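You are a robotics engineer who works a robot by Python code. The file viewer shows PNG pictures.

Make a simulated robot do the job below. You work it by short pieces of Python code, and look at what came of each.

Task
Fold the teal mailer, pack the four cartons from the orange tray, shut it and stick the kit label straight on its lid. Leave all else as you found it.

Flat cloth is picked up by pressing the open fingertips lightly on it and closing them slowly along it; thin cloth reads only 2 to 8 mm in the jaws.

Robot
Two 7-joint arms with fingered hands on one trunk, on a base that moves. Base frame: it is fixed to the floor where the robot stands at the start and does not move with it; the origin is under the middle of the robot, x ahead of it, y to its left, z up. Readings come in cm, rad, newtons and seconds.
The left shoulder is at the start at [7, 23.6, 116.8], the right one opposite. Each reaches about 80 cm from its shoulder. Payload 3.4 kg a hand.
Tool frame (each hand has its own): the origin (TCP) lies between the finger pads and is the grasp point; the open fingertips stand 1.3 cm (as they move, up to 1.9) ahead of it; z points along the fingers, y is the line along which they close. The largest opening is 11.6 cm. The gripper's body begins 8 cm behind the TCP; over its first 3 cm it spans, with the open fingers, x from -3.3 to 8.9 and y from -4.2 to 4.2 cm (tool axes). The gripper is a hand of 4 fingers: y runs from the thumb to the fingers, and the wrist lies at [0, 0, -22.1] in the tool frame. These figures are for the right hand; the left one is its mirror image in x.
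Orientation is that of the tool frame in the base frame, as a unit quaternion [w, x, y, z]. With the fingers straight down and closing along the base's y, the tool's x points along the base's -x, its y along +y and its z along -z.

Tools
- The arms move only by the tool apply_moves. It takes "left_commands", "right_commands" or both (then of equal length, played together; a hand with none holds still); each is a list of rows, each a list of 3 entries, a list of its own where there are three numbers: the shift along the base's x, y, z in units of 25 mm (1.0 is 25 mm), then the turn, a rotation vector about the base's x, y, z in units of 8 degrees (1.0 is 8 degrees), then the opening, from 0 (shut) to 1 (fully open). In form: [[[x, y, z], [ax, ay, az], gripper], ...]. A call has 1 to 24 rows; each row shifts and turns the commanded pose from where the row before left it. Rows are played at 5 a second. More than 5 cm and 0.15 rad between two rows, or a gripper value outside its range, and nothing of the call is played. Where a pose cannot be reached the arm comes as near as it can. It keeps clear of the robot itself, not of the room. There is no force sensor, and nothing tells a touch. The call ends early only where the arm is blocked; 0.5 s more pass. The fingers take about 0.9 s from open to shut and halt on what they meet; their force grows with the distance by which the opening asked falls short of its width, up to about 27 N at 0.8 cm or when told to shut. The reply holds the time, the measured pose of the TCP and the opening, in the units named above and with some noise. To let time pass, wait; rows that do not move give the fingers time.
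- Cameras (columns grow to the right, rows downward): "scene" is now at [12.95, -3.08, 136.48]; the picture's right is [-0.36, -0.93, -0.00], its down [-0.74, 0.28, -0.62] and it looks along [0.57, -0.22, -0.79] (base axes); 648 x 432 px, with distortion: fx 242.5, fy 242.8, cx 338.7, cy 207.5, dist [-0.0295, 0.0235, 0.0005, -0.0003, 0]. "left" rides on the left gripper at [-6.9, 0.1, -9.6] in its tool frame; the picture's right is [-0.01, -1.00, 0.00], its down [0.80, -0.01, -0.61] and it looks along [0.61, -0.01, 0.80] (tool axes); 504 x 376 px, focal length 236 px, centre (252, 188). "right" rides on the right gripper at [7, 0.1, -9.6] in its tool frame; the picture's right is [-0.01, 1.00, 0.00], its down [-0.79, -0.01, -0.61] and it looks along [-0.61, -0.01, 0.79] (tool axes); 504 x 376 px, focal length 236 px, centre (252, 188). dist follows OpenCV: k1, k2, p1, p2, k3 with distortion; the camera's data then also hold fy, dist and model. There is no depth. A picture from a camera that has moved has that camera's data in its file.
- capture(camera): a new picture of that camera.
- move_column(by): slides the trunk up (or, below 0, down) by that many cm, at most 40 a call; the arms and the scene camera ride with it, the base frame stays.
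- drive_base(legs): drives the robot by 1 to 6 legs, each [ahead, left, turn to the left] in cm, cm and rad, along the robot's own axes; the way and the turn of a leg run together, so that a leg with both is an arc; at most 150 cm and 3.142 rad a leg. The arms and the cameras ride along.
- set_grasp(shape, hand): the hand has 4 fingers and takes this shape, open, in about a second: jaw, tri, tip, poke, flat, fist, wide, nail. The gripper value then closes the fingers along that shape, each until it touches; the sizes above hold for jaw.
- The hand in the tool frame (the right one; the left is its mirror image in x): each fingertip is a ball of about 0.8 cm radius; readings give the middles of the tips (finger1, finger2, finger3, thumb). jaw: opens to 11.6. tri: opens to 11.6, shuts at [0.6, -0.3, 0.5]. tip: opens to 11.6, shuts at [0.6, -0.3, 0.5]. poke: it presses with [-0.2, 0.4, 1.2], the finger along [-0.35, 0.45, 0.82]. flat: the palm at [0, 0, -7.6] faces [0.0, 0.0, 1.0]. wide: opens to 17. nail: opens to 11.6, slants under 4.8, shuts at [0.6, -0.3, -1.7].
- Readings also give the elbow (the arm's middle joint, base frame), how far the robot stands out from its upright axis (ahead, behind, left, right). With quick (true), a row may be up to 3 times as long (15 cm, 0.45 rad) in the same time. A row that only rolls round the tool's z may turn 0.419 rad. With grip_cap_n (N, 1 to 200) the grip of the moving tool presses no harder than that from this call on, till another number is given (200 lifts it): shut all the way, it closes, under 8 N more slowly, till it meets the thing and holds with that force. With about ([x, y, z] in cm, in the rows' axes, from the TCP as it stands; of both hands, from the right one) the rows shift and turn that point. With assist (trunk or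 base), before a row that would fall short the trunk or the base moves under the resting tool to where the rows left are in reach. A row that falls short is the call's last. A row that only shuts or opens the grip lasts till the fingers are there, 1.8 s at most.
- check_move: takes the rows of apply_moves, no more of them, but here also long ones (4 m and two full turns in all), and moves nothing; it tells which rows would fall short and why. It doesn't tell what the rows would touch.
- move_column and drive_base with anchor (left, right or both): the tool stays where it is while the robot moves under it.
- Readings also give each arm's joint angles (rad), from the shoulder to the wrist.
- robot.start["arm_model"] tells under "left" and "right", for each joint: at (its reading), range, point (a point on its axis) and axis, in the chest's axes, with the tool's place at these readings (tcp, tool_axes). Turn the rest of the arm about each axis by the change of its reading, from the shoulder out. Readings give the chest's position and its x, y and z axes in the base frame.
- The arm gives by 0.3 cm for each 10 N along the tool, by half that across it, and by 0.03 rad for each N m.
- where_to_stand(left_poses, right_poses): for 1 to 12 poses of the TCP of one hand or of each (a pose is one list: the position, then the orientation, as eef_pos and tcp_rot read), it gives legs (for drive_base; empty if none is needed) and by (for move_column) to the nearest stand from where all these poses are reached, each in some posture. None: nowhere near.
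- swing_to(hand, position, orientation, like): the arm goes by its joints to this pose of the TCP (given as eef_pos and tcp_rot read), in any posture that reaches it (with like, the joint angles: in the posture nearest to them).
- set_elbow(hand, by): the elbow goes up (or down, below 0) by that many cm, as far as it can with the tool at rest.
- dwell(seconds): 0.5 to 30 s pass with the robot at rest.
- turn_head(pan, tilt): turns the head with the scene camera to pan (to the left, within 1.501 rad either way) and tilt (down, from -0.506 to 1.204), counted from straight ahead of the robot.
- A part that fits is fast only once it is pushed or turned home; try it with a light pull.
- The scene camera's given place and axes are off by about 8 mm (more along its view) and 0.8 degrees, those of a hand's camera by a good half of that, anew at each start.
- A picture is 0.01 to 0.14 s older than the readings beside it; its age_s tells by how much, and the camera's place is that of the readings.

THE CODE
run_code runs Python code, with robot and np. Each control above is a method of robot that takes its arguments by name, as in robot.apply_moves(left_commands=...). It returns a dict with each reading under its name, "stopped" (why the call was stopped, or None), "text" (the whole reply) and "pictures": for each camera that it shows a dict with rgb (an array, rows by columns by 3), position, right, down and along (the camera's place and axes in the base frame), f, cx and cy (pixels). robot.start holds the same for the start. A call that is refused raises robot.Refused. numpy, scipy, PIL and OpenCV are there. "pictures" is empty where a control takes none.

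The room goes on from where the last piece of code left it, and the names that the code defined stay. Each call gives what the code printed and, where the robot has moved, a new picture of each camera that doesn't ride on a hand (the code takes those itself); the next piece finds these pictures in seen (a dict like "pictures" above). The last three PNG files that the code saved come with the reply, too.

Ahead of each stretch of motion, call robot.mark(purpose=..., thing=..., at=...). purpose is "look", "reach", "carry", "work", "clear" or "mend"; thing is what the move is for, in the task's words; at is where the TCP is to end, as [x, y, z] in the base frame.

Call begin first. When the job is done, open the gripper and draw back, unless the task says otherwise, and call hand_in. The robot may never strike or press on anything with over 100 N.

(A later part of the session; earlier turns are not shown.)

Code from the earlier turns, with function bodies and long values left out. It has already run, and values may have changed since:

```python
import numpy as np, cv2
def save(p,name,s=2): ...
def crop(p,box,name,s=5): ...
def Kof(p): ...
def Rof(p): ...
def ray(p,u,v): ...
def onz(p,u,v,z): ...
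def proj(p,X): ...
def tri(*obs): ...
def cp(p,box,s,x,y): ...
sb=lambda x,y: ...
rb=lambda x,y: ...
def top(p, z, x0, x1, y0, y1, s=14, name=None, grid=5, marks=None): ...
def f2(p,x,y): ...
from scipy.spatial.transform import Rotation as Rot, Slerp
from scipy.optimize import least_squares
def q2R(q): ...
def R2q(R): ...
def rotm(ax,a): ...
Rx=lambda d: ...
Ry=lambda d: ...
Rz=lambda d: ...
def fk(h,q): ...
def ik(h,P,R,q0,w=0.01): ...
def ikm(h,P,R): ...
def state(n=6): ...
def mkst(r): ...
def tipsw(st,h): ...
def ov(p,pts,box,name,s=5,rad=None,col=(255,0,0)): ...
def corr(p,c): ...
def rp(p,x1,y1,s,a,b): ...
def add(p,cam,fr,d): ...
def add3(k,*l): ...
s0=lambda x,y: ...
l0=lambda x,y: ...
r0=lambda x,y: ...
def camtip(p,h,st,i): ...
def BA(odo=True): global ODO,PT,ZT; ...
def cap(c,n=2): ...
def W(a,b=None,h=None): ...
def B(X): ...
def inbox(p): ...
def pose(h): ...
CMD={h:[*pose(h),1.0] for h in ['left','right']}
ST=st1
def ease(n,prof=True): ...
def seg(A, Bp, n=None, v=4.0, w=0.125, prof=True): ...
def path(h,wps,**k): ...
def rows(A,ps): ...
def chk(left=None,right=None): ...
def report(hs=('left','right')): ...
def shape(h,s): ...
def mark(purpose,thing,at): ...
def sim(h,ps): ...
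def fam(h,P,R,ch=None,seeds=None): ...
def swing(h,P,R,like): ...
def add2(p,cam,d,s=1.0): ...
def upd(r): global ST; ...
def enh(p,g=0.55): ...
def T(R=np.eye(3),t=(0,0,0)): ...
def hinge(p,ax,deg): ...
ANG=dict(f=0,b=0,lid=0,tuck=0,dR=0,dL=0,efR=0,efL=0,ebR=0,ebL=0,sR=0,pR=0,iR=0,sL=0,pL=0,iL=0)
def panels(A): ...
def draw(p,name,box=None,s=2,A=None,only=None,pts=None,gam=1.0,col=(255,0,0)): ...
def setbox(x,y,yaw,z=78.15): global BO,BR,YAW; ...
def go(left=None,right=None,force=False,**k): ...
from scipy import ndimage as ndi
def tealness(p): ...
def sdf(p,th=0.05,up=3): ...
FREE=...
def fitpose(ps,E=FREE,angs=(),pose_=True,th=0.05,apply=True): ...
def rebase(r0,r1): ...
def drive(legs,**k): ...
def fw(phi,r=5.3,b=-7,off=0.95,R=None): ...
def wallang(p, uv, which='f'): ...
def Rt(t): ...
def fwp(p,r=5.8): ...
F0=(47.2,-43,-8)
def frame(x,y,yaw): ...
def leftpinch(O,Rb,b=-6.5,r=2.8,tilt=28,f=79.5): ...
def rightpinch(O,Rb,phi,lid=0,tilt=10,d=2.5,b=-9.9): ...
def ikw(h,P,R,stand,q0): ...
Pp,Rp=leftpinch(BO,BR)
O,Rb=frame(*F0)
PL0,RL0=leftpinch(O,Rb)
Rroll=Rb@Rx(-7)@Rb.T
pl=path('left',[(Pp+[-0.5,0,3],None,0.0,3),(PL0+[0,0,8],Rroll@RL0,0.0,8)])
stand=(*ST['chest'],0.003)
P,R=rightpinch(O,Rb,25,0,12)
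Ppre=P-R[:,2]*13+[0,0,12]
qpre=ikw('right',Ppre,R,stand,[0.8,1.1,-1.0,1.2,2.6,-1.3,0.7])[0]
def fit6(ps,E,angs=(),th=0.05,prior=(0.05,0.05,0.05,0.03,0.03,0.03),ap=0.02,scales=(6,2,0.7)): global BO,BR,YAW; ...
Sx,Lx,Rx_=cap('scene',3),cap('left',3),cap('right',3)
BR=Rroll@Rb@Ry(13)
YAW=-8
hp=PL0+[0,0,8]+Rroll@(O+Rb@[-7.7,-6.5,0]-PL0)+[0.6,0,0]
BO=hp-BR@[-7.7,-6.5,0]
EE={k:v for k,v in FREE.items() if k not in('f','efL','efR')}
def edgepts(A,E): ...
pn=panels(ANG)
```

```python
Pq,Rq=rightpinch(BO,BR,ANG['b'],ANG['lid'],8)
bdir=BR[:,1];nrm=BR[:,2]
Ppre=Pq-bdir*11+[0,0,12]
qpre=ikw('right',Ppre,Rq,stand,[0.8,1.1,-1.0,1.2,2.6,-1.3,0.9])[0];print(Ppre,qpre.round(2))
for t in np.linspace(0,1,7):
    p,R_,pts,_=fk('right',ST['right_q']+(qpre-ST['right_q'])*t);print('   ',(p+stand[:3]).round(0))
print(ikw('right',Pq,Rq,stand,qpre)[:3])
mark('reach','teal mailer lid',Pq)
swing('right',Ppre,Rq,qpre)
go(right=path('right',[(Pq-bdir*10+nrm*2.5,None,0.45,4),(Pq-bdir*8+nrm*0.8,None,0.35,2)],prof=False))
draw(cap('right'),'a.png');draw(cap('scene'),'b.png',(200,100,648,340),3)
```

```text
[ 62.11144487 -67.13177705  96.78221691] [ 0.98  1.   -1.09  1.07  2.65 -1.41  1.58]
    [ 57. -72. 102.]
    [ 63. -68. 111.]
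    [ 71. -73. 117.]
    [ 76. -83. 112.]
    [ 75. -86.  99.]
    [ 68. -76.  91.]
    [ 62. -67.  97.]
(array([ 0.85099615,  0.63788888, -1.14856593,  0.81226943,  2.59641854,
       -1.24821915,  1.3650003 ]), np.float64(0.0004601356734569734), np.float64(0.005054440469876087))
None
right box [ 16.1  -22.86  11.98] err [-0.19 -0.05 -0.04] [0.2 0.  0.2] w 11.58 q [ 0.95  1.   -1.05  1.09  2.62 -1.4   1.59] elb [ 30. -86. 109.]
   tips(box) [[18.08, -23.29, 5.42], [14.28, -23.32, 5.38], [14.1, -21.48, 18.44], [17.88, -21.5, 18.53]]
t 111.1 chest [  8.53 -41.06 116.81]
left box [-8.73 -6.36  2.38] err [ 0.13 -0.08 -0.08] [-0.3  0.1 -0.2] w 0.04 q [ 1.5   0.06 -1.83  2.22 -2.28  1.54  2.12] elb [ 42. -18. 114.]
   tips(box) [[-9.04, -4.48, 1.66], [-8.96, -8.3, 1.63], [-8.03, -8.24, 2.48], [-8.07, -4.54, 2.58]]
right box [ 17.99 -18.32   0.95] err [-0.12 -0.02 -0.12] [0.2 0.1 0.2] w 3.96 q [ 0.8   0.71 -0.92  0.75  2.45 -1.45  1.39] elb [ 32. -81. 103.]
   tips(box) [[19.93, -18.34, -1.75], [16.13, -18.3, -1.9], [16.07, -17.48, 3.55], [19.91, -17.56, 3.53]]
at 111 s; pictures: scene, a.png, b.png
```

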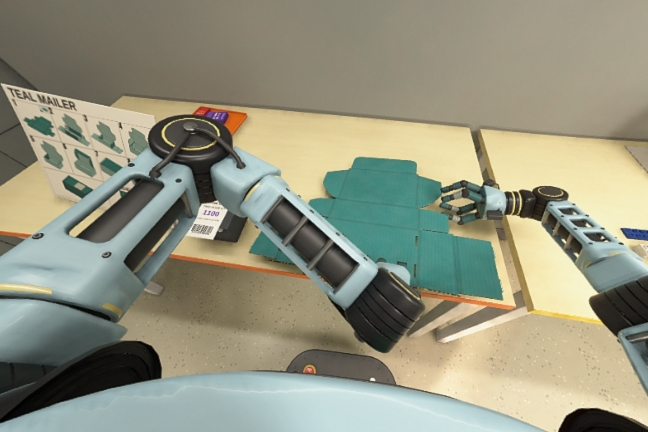

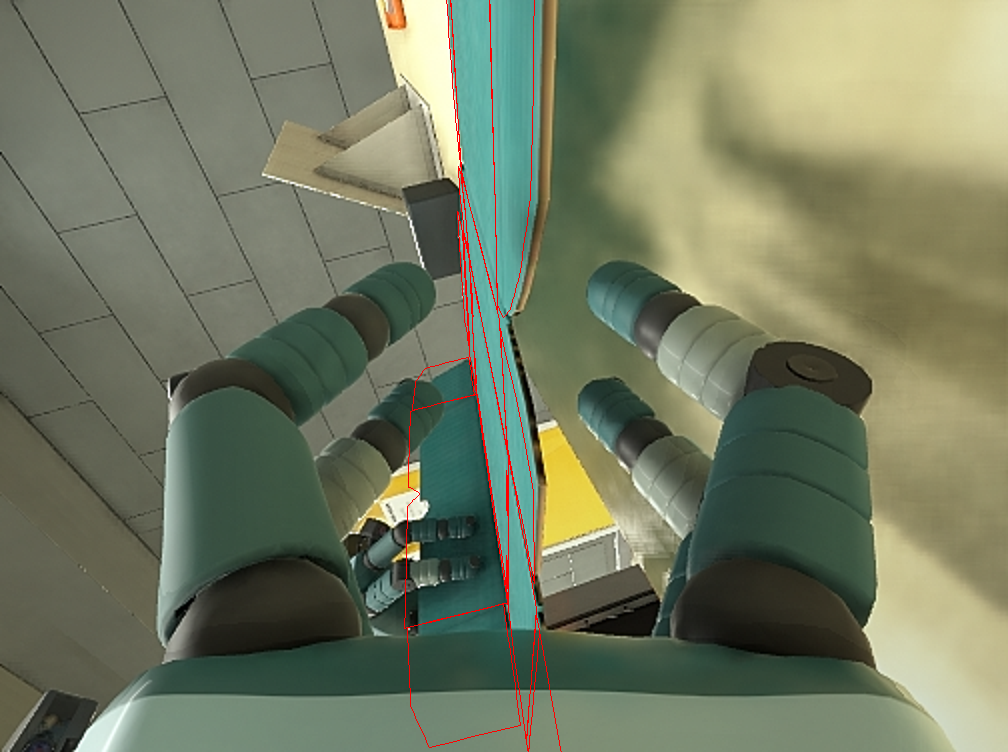

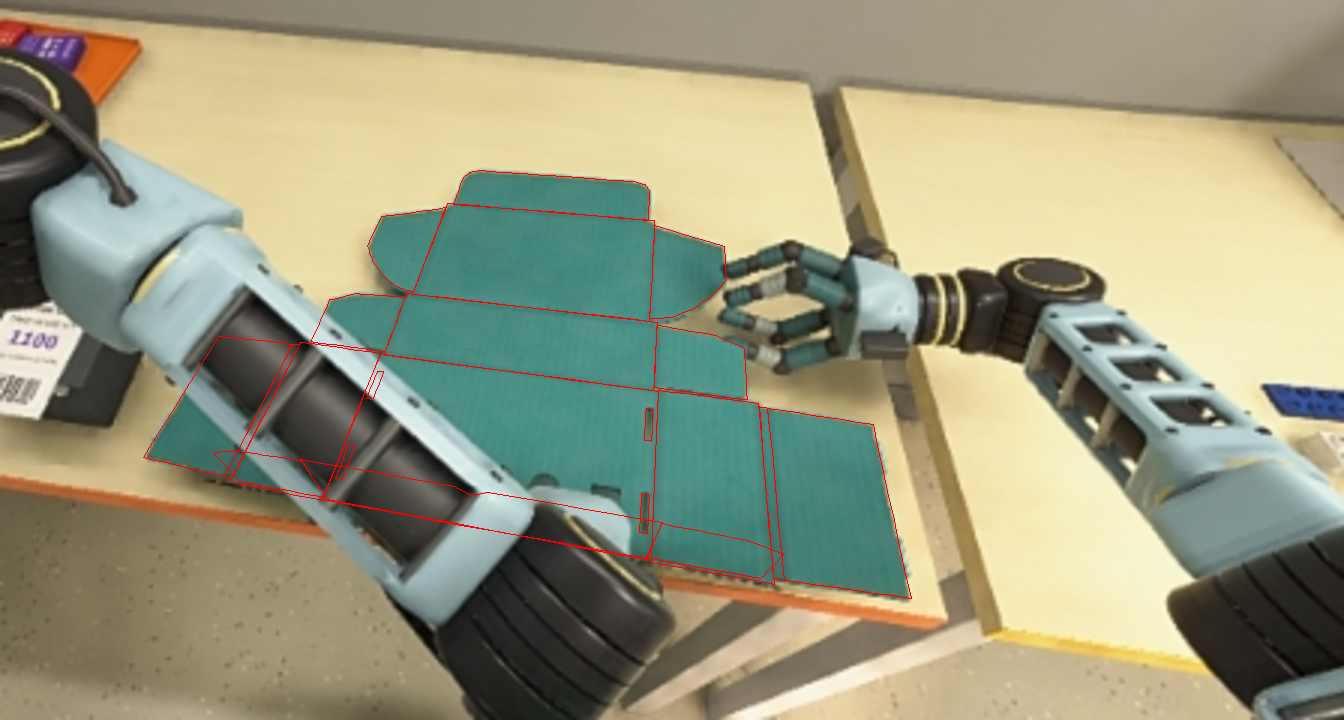

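```python
Pq2,Rq2=rightpinch(BO,BR,ANG['b'],ANG['lid'],4,b=-10.0)
go(right=path('right',[(Pq+nrm*0.7-bdir*0.1,None,0.33,5)]),rep=False)
draw(cap('right'),'a.png')
go(right=path('right',[(Pq2,Rq2,0.0,5)],prof=False))
draw(cap('right'),'c.png');draw(cap('scene'),'b.png',(200,100,648,340),3)
```

```text
t 114.1 chest [  8.54 -41.04 116.81]
left box [-8.73 -6.35  2.38] err [ 0.13 -0.07 -0.08] [-0.3  0.1 -0.1] w 0.04 q [ 1.5   0.06 -1.83  2.21 -2.28  1.54  2.12] elb [ 42. -18. 114.]
   tips(box) [[-9.04, -4.48, 1.66], [-8.96, -8.29, 1.64], [-8.03, -8.23, 2.49], [-8.16, -4.51, 2.39]]
right box [ 18.02 -10.46   0.2 ] err [-0.08 -0.06 -0.04] [-0.1 -0.3  0.4] w 0.03 q [ 0.74  0.58 -0.89  0.77  2.44 -1.33  1.37] elb [ 33. -77. 100.]
   tips(box) [[19.9, -10.05, -0.75], [16.2, -10.08, -0.77], [16.08, -9.96, 1.08], [19.84, -9.89, 0.85]]
at 114 s; pictures: scene, a.png, c.png, b.png
```

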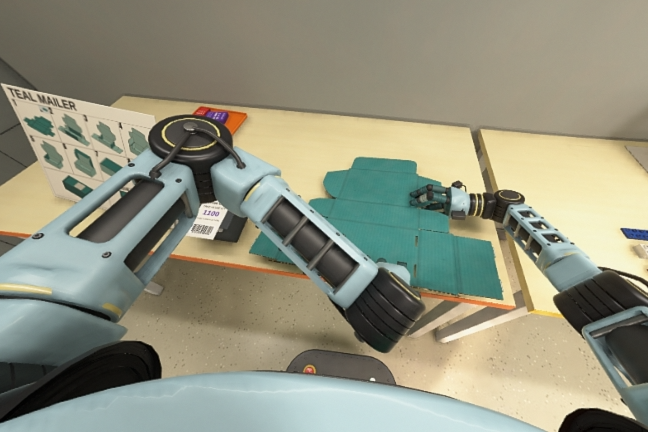

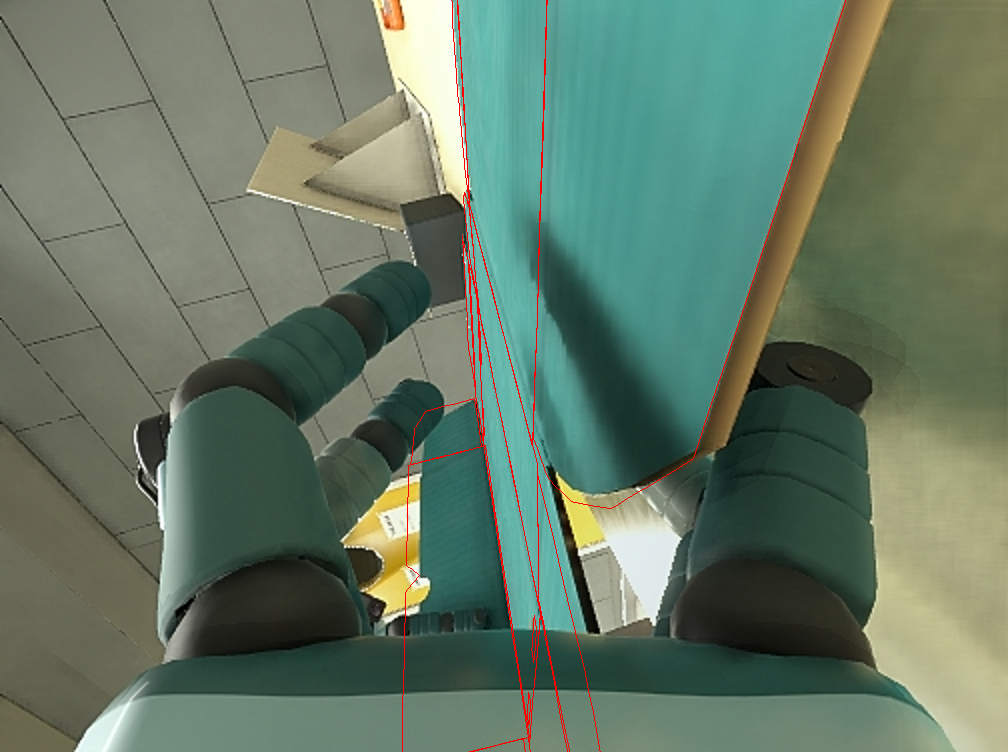

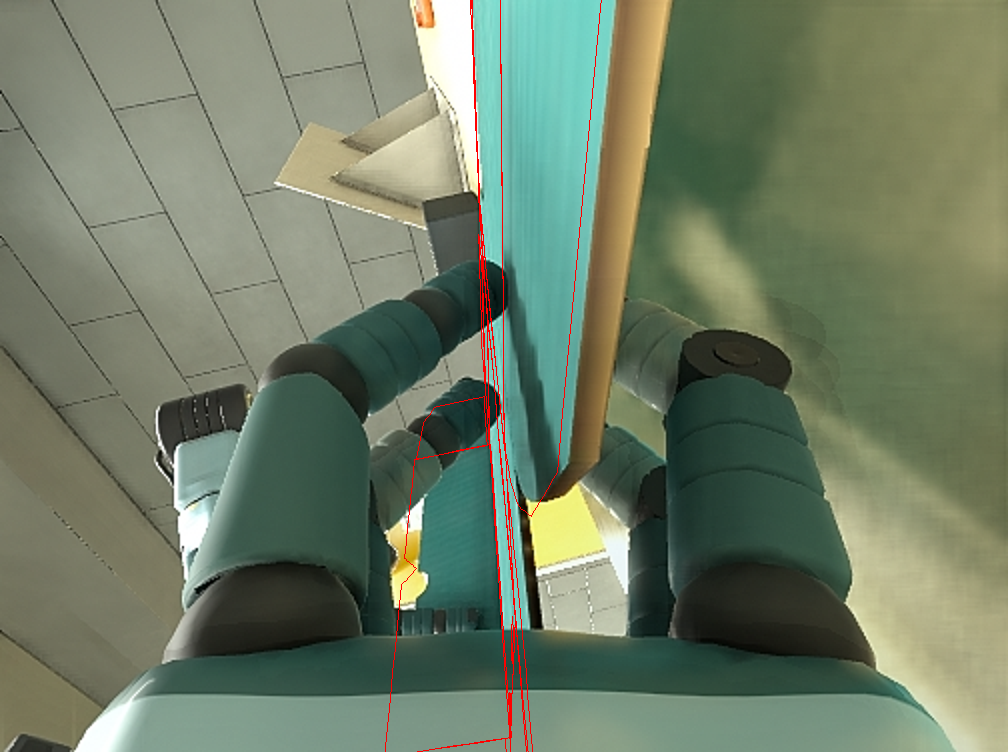

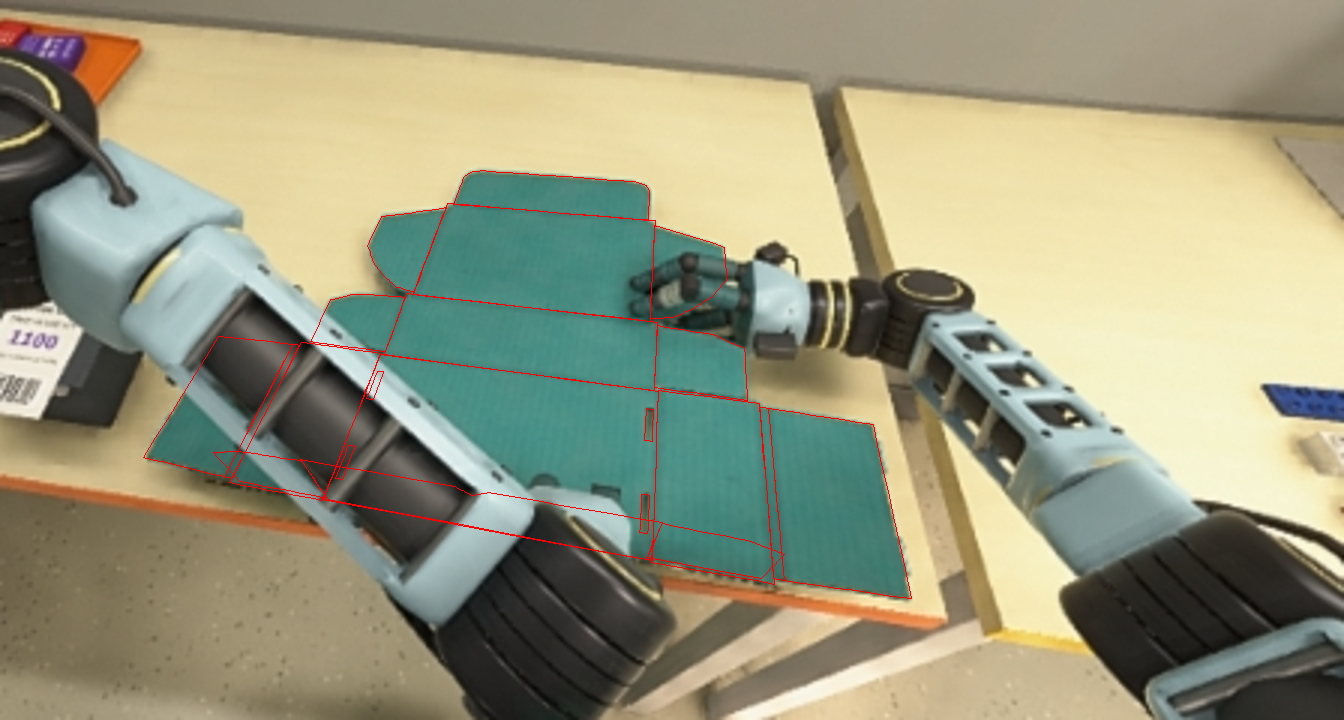

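```python
Hc=W(-7.7,-6.5,-0.15);Rc=BR.copy();PLc,RLc=CMD['left'][0].copy(),CMD['left'][1].copy()
Hf=PL0+RL0@RLc.T@(Hc-PLc);print('hinge final',Hf);Hf[2]=78.0
Rf=Rz(-8.3);Of=Hf-Rf@[-7.7,-6.5,-0.15];print(Of)
sl=Slerp([0,1],Rot.from_matrix([Rc,Rf]));sll=Slerp([0,1],Rot.from_matrix([RLc,RL0]));offL=RLc.T@(PLc-Hc)
pl=[];pr=[]
for t,phi in zip([.08,.22,.4,.58,.76,.9,1,1,1,1,1,1,1,1,1],[6,12,19,26,33,40,47,54,61,68,75,82,89,95,100]):
    Hh=Hc+(Hf-Hc)*t;Rb_=sl(t).as_matrix();O_=Hh-Rb_@[-7.7,-6.5,-0.15];Rl_=sll(t).as_matrix()
    pl.append((Hh+Rl_@offL,Rl_,0.0))
    pr.append((*rightpinch(O_,Rb_,phi,-2*(1-t),np.interp(phi,[0,45,100],[4,4,0]),b=-10.0),0.0))
print([round(p[0][2],1) for p in pr])
mark('work','teal mailer back wall',pr[-1][0])
go(pl,pr)
setbox(Of[0],Of[1],-8.3);ANG.update(f=64,b=100,lid=0,tuck=0,dR=0,dL=0,sR=0,sL=0)
draw(cap('right'),'c.png');draw(cap('scene'),'b.png',(200,100,648,340),3);draw(cap('left'),'a.png')
```

```text
hinge final [ 38.72603591 -48.56388538  78.36027384]
[ 47.28369979 -43.2435105   78.15      ]
[np.float64(83.6), np.float64(84.0), np.float64(84.4), np.float64(84.7), np.float64(84.9), np.float64(85.2), np.float64(85.6), np.float64(86.4), np.float64(87.1), np.float64(87.6), np.float64(88.0), np.float64(88.3), np.float64(88.4), np.float64(88.4), np.float64(88.2)]
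Traceback (most recent call last):
  File "code64", line 12, in <module>
    go(pl,pr)
    ~~^^^^^^^
  File "code33", line 13, in go
    return _go(left,right,**k)
  File "code22", line 9, in go
    r=robot.apply_moves(**{h+'_commands':rows(CMD[h],ps[i:j]) for h,ps in D.items()},**k);upd(r)
Refused: row 3 steps farther than a row can; nothing moved
at 114 s; pictures: scene
```

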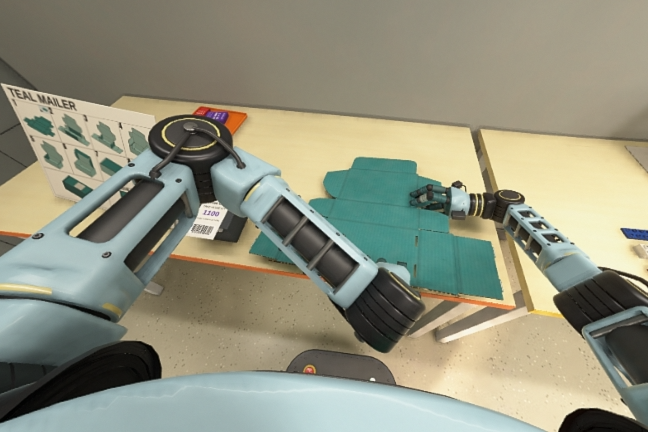

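```python
pl=[];pr=[]
for t,phi in zip([.06,.17,.31,.46,.61,.76,.9,1,1,1,1,1,1,1,1,1],[6,11,17,23,29,35,41,47,54,61,68,75,82,89,95,100]):
    Hh=Hc+(Hf-Hc)*t;Rb_=sl(t).as_matrix();O_=Hh-Rb_@[-7.7,-6.5,-0.15];Rl_=sll(t).as_matrix()
    pl.append((Hh+Rl_@offL,Rl_,0.0))
    pr.append((*rightpinch(O_,Rb_,phi,-2*(1-t),np.interp(phi,[0,45,100],[4,4,0]),b=-10.0),0.0))
setbox(Of[0],Of[1],-8.3);ANG.update(f=64,b=100,lid=0,tuck=0,dR=0,dL=0,sR=0,sL=0)
go(pl,pr)
draw(cap('right'),'c.png');draw(cap('scene'),'b.png',(200,100,648,340),3);draw(cap('left'),'a.png')
```

```text
t 117.8 chest [  8.12 -41.03 116.83]
left box [-8.76 -6.3   2.73] err [-0.28  0.05  0.13] [-0.   0.1 -0.3] w 0.03 q [ 1.38 -0.07 -2.02  2.01 -2.38  1.51  2.11] elb [ 41. -22. 110.]
   tips(box) [[-9.21, -4.43, 2.06], [-9.23, -8.22, 2.03], [-8.03, -8.17, 2.72], [-8.16, -4.57, 2.79]]
right box [  5.85 -10.51  10.1 ] err [-0.06 -0.1   0.  ] [ 0.  -0.3 -0.2] w 0.03 q [ 0.09  0.76 -0.4   1.55  2.42 -1.15 -0.41] elb [ 20. -82.  97.]
   tips(box) [[6.32, -10.06, 12.09], [6.88, -10.14, 8.4], [5.6, -10.16, 8.14], [5.15, -10.21, 11.93]]
at 118 s; pictures: scene, c.png, b.png, a.png
```

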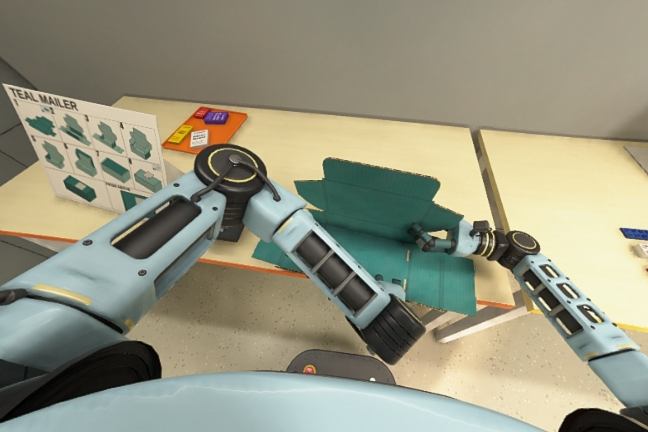

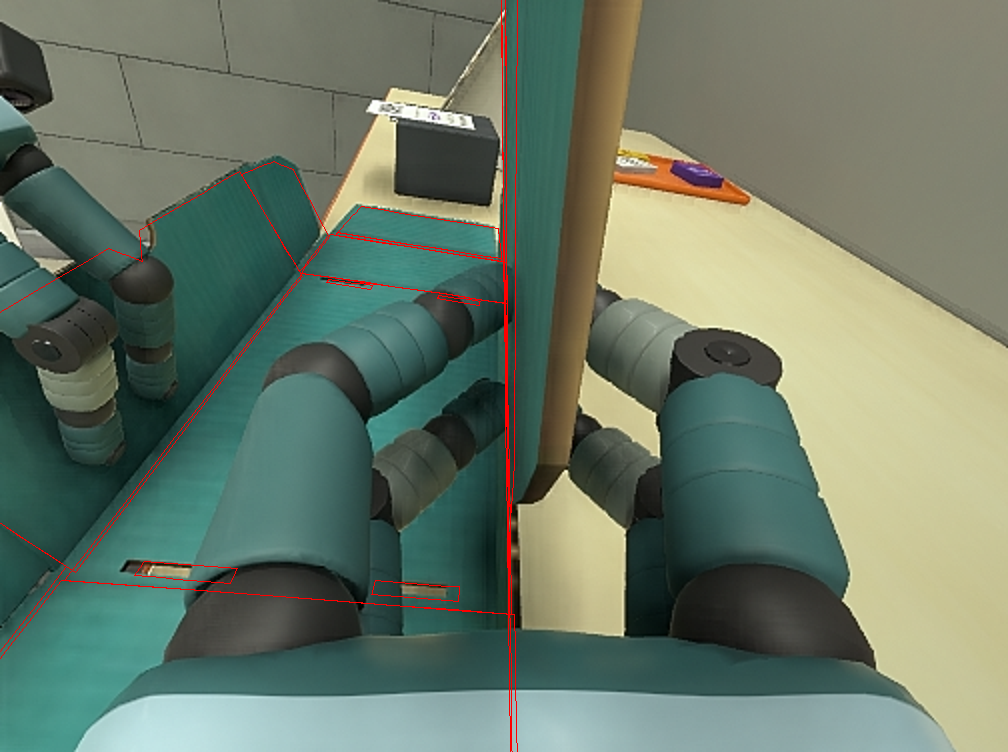

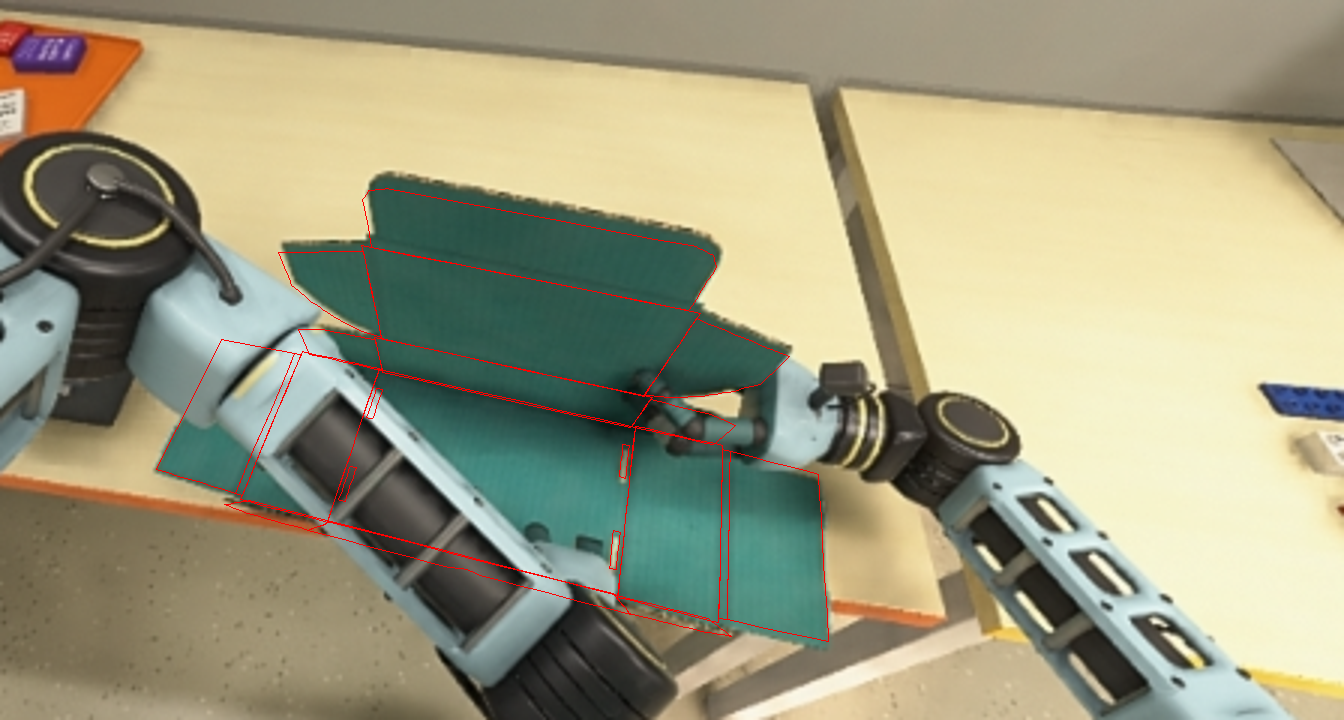

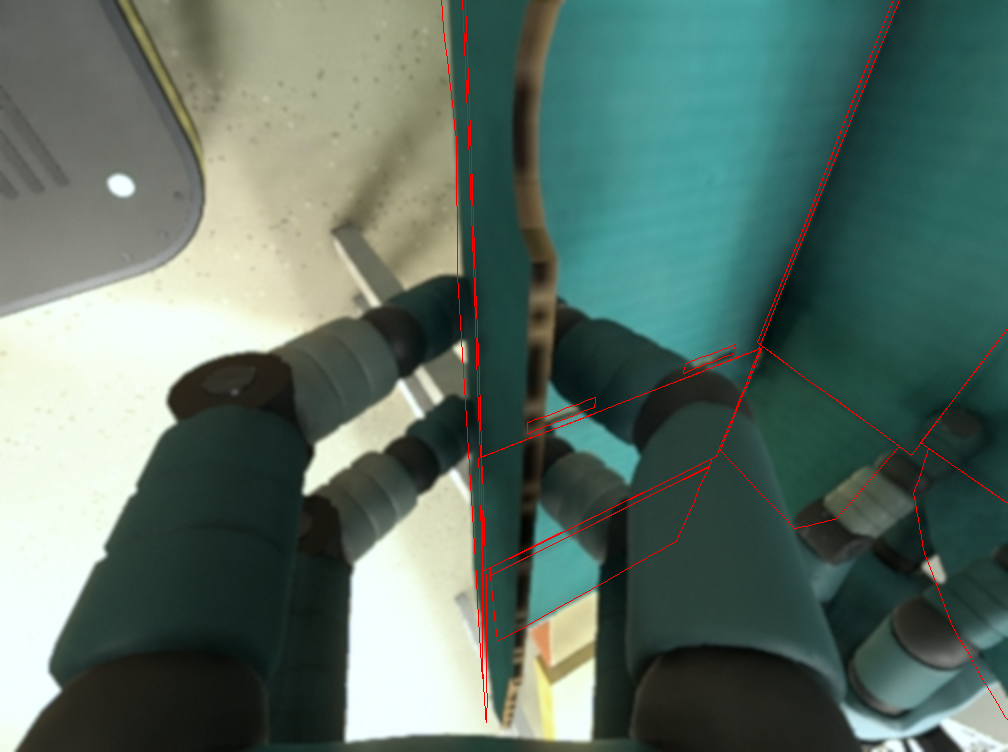

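```python
def rp_(phi): return (*rightpinch(BO,BR,phi,np.interp(phi,[100,140],[0,-15]),np.interp(phi,[100,140],[0,-4]),b=-10.0),0.0)
mark('work','teal mailer back wall',rp_(140)[0])
go(right=[rp_(p) for p in [106,114,122,129,133]])
ANG.update(f=70,b=133,lid=-12)
draw(cap('right'),'c.png');draw(cap('scene'),'b.png',(200,100,648,340),3);draw(cap('left'),'a.png')
```

```text
t 119.3 chest [  8.07 -41.02 116.83]
left box [-8.77 -6.3   2.74] err [-0.28  0.05  0.15] [-0.   0.1 -0.3] w 0.02 q [ 1.38 -0.07 -2.02  2.01 -2.38  1.51  2.11] elb [ 41. -22. 110.]
   tips(box) [[-9.21, -4.43, 2.08], [-9.23, -8.22, 2.04], [-8.03, -8.17, 2.74], [-8.17, -4.57, 2.8]]
right box [  0.96 -10.49   7.81] err [-0.12 -0.08  0.02] [-0.1 -0.8 -0.2] w 0.03 q [-0.08  0.75 -0.32  1.64  2.33 -1.18 -0.79] elb [ 16. -82.  96.]
   tips(box) [[0.49, -10.03, 9.76], [2.51, -10.08, 6.59], [1.41, -10.19, 5.88], [-0.46, -10.12, 9.08]]
at 119 s; pictures: scene, c.png, b.png, a.png
```

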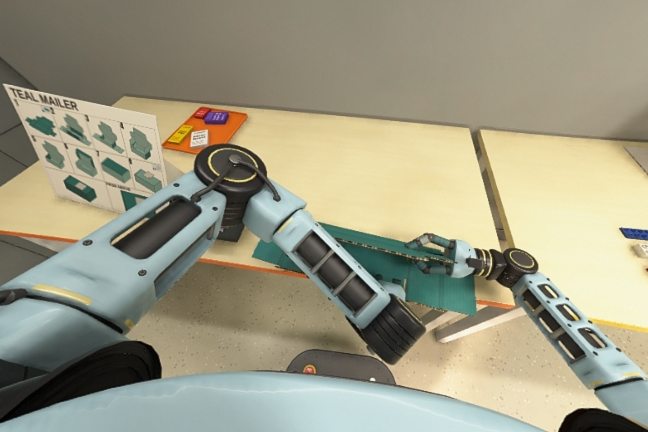

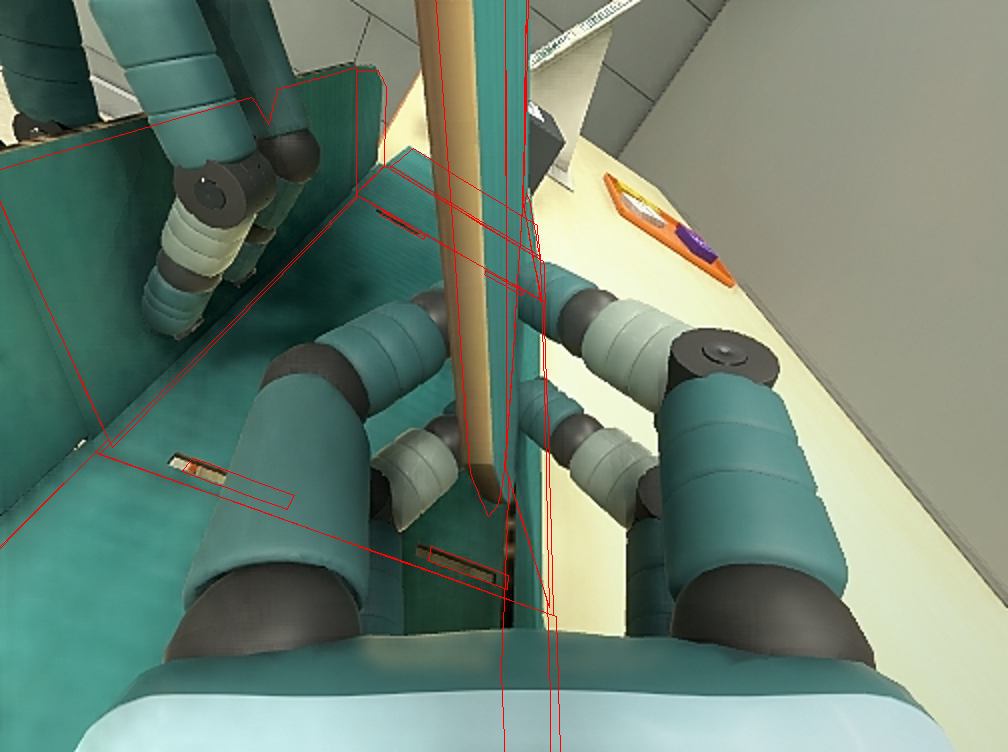

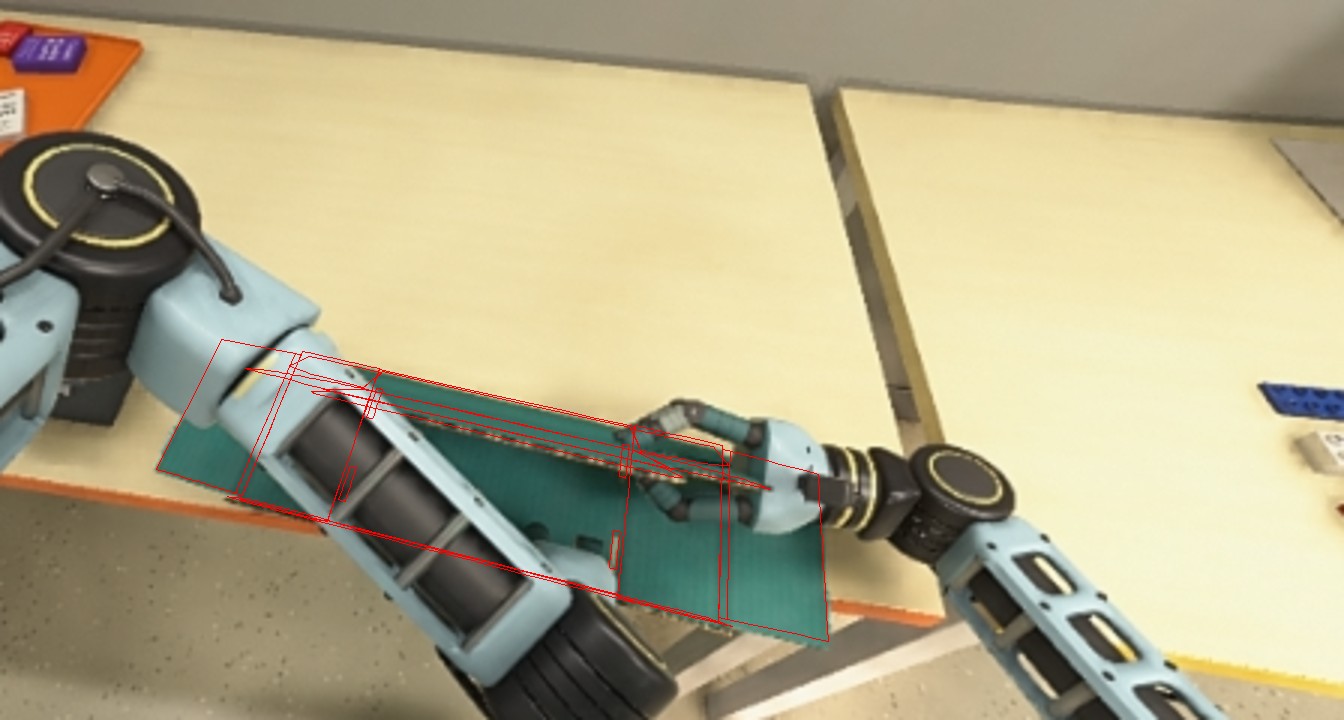

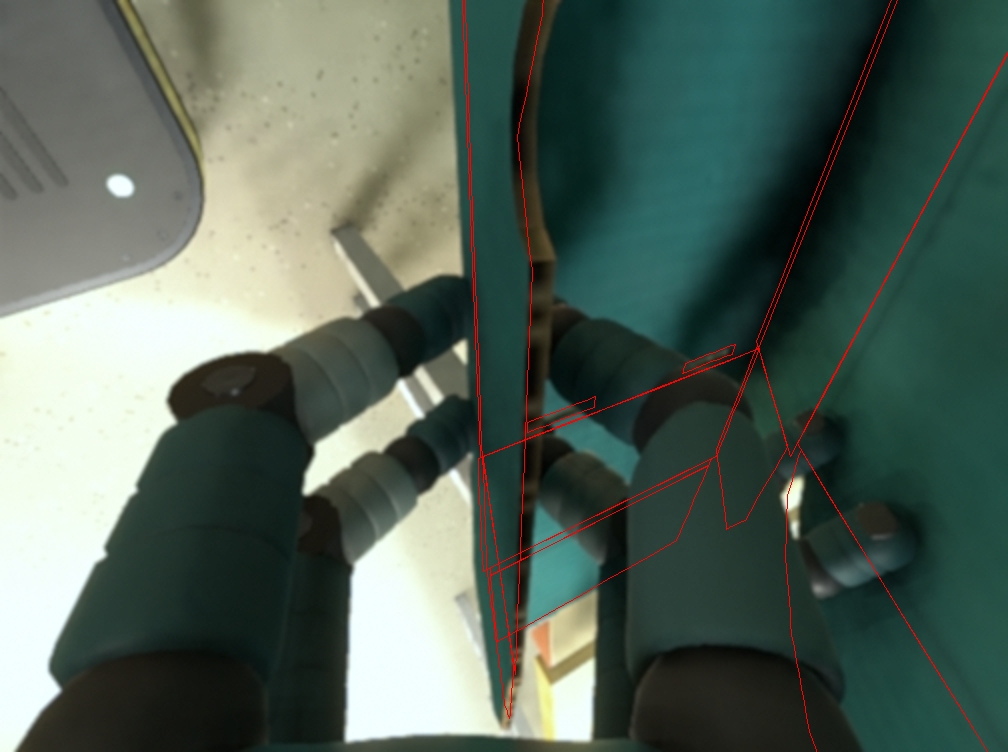

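```python
setbox(*W(-0.4,0,0)[:2],-8.3)
def rp_(phi): return (*rightpinch(BO,BR,phi,np.interp(phi,[100,145],[0,-20]),np.interp(phi,[100,140],[0,-5]),b=-10.0),0.0)
go(right=[rp_(p) for p in [135,139,143]])
ANG.update(f=70,b=143,lid=-19)
draw(cap('right'),'c.png');draw(cap('scene'),'b.png',(200,100,648,340),3);draw(cap('left'),'a.png')
```

```text
t 120.3 chest [  8.26 -41.05 116.8 ]
left box [-8.36 -6.31  2.75] err [-0.27  0.04  0.15] [-0.   0.1 -0.3] w 0.03 q [ 1.38 -0.07 -2.02  2.01 -2.38  1.51  2.11] elb [ 41. -22. 110.]
   tips(box) [[-8.8, -4.44, 2.08], [-8.82, -8.23, 2.05], [-7.62, -8.18, 2.74], [-7.75, -4.58, 2.8]]
right box [  0.19 -10.6    6.77] err [ 0.13 -0.23  0.07] [-0.2 -1.1 -0.3] w 0.03 q [-0.1   0.74 -0.32  1.65  2.3  -1.19 -0.87] elb [ 16. -83.  96.]
   tips(box) [[-0.4, -10.12, 8.69], [2.01, -9.96, 5.68], [1.05, -10.28, 4.97], [-1.26, -10.26, 7.87]]
at 121 s; pictures: scene, c.png, b.png, a.png
```

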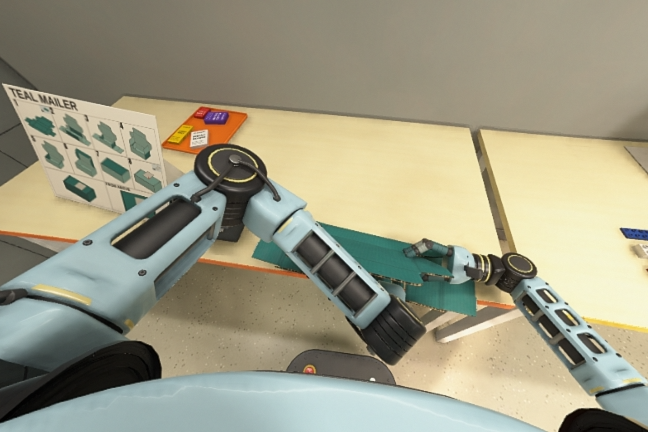

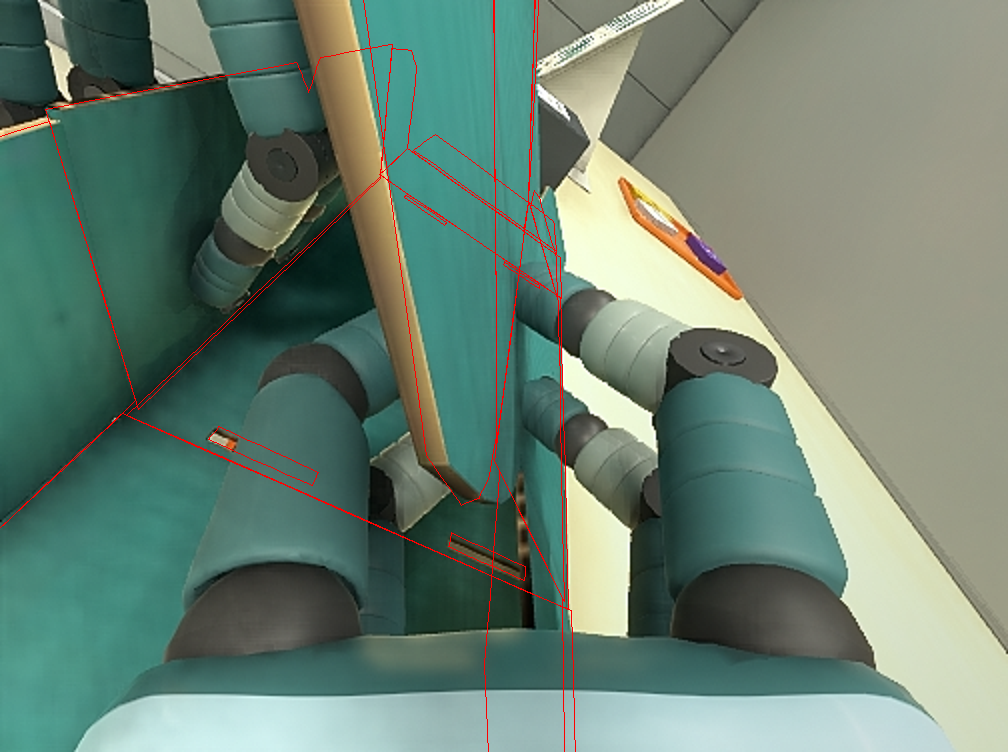

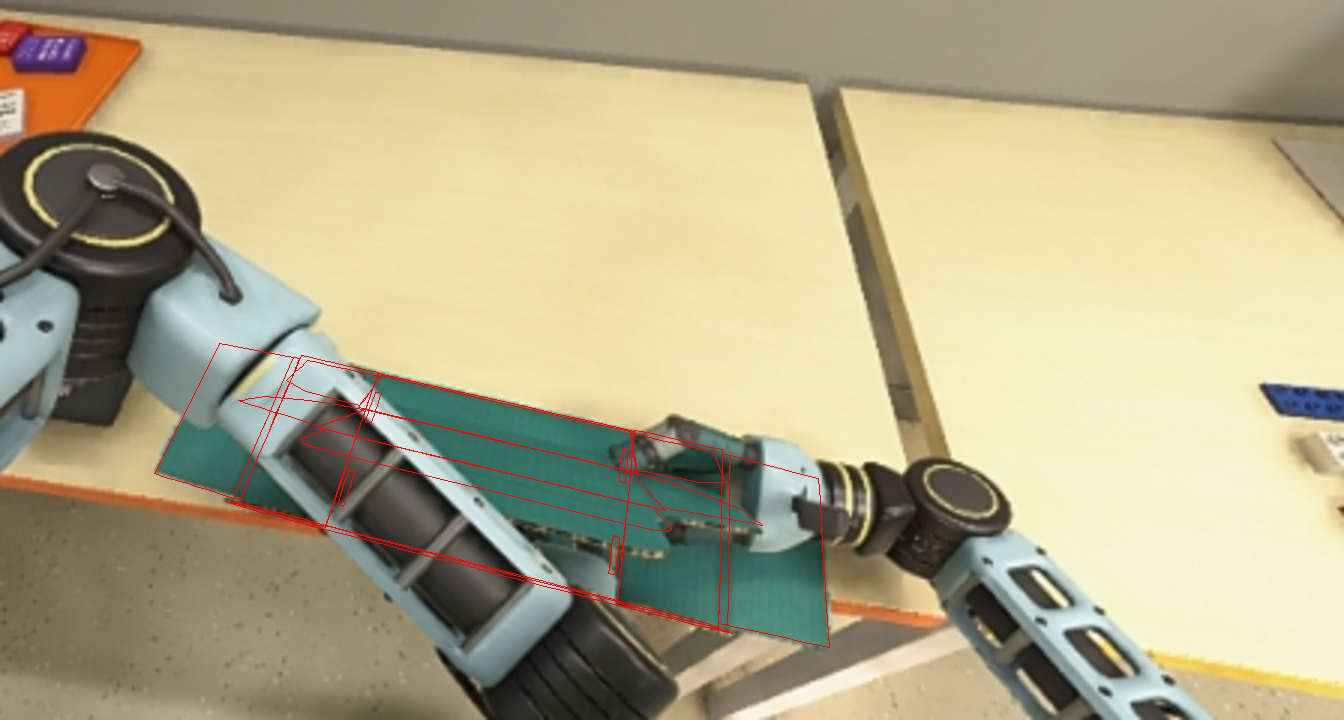

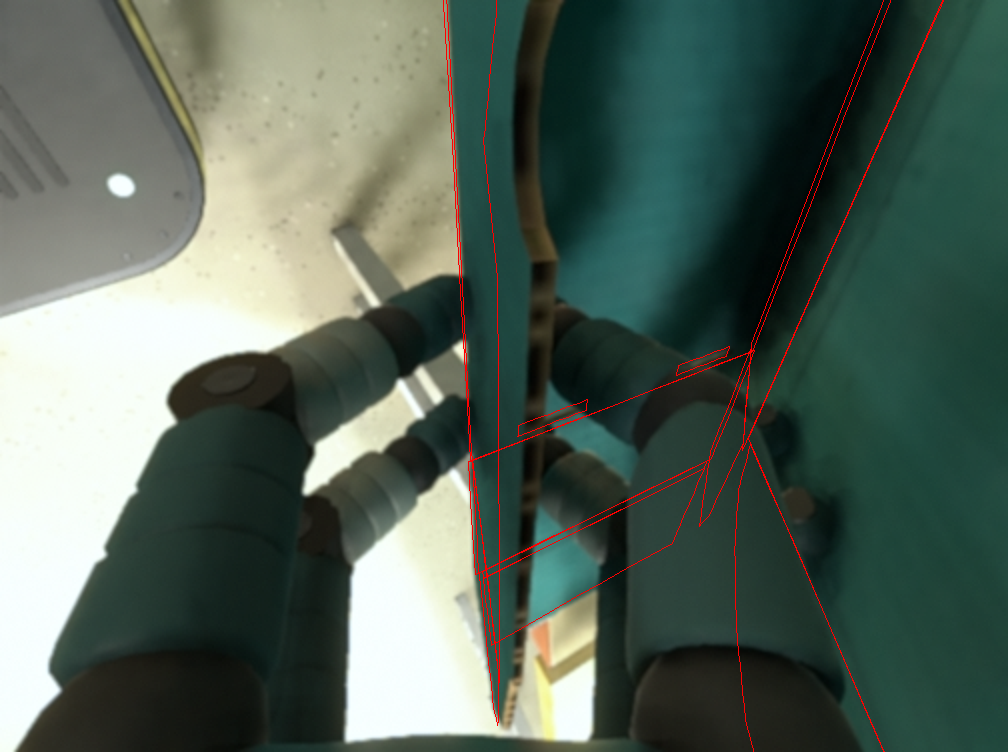

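```python
ps=[rp_(p) for p in [138,130,122,114,106,99,92,85,79,76]]
go(right=ps,rep=False)
go(right=[(ps[-1][0],ps[-1][1],0.4)])
ANG.update(f=66,b=76,lid=0)
Sx,Rx_=cap('scene',3),cap('right',3)
draw(Rx_,'c.png');draw(Sx,'b.png',(200,100,648,340),3)
```

```text
t 125.5 chest [  8.23 -41.05 116.79]
left box [-8.09 -6.35  2.64] err [-0.01 -0.03  0.04] [ 0.1 -0.1 -0.2] w 0.04 q [ 1.38 -0.07 -2.03  2.   -2.39  1.51  2.12] elb [ 41. -22. 110.]
   tips(box) [[-8.53, -4.48, 1.98], [-8.45, -8.25, 2.04], [-7.34, -8.22, 2.63], [-7.49, -4.62, 2.7]]
right box [ 10.19 -10.43   9.62] err [-0.03 -0.02 -0.32] [-0.2 -0.  -0.1] w 4.58 q [ 0.27  0.72 -0.51  1.37  2.44 -1.2   0.  ] elb [ 23. -81.  97.]
   tips(box) [[13.66, -9.87, 10.67], [12.65, -10.07, 7.05], [6.74, -9.97, 8.55], [7.62, -9.99, 12.17]]
at 125 s; pictures: scene, c.png, b.png
```

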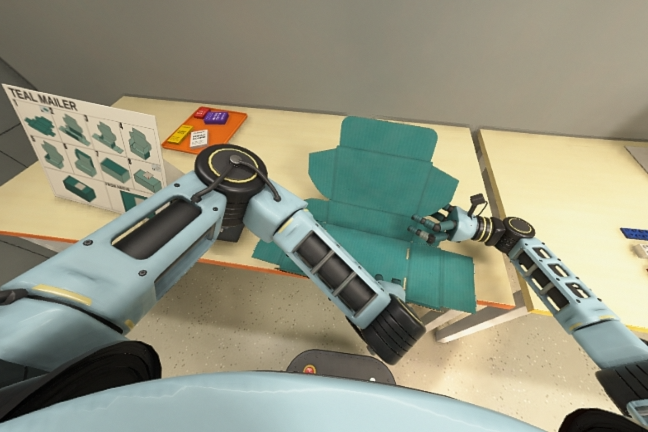

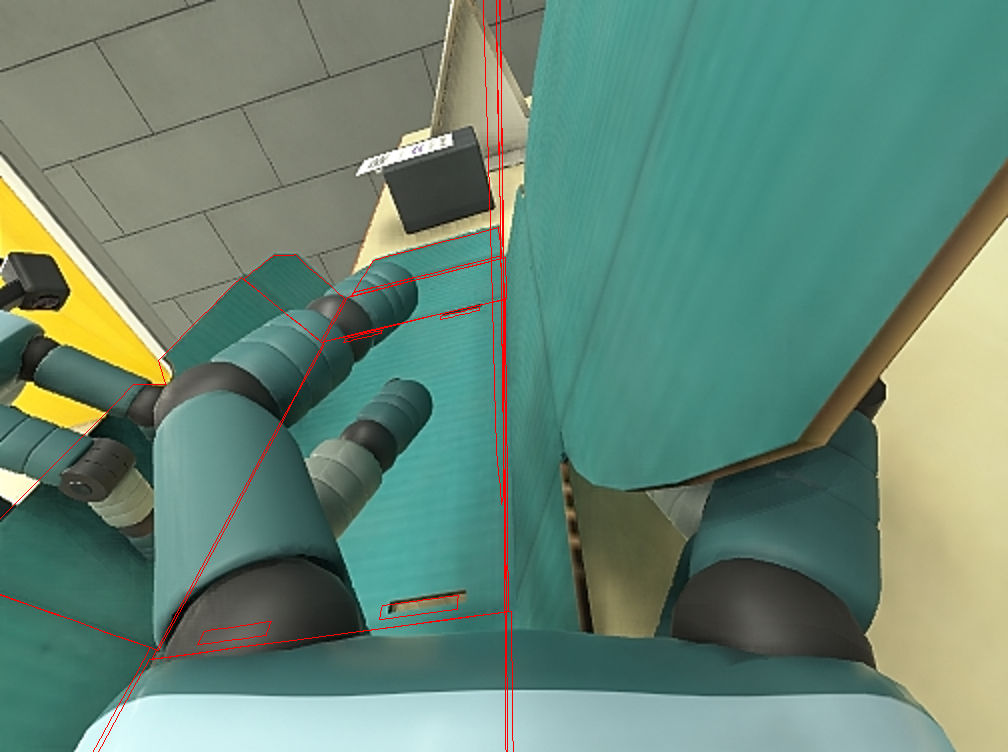

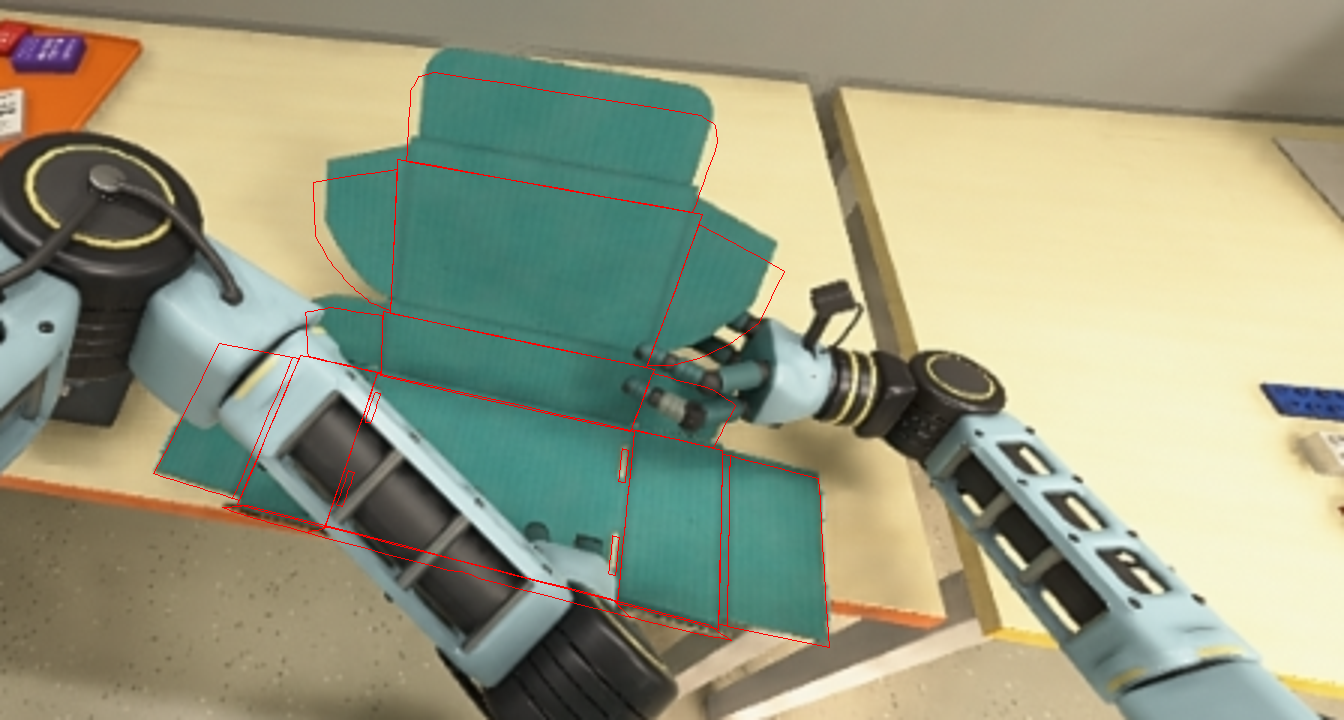

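```python
go(right=[(ps[-1][0],ps[-1][1],0.8)])
ANG.update(b=58)
Sx,Rx_=cap('scene',3),cap('right',3)
fitpose(Sx,E={'tuck':[0,1,2,3,4,5,6],'dL':[0,1,2,3,4,5],'dR':[4,5],'iR':[0,1],'iL':[0,1],'ebL':[2,3]},angs=['b','lid','tuck'])
draw(Rx_,'c.png');draw(Sx,'b.png',(200,100,648,340),3)
```

```text
t 126.3 chest [  8.22 -41.05 116.79]
left box [-8.1  -6.34  2.64] err [-0.02 -0.02  0.04] [ 0.1 -0.1 -0.2] w 0.04 q [ 1.38 -0.07 -2.03  2.   -2.39  1.51  2.12] elb [ 41. -22. 110.]
   tips(box) [[-8.54, -4.47, 1.98], [-8.46, -8.24, 2.04], [-7.35, -8.21, 2.63], [-7.55, -4.55, 2.59]]
right box [ 10.15 -10.45   9.67] err [-0.07 -0.04 -0.27] [-0.2 -0.  -0.1] w 9.21 q [ 0.27  0.72 -0.51  1.37  2.44 -1.2   0.  ] elb [ 23. -81.  97.]
   tips(box) [[15.81, -9.97, 10.21], [14.99, -9.98, 6.67], [4.51, -9.89, 9.17], [5.4, -9.91, 12.75]]
fit [ 47.35 -43.17  -8.25  64.27  -0.95   1.03   0.5 ] inliers 0.92
at 126 s; pictures: scene, c.png, b.png
```

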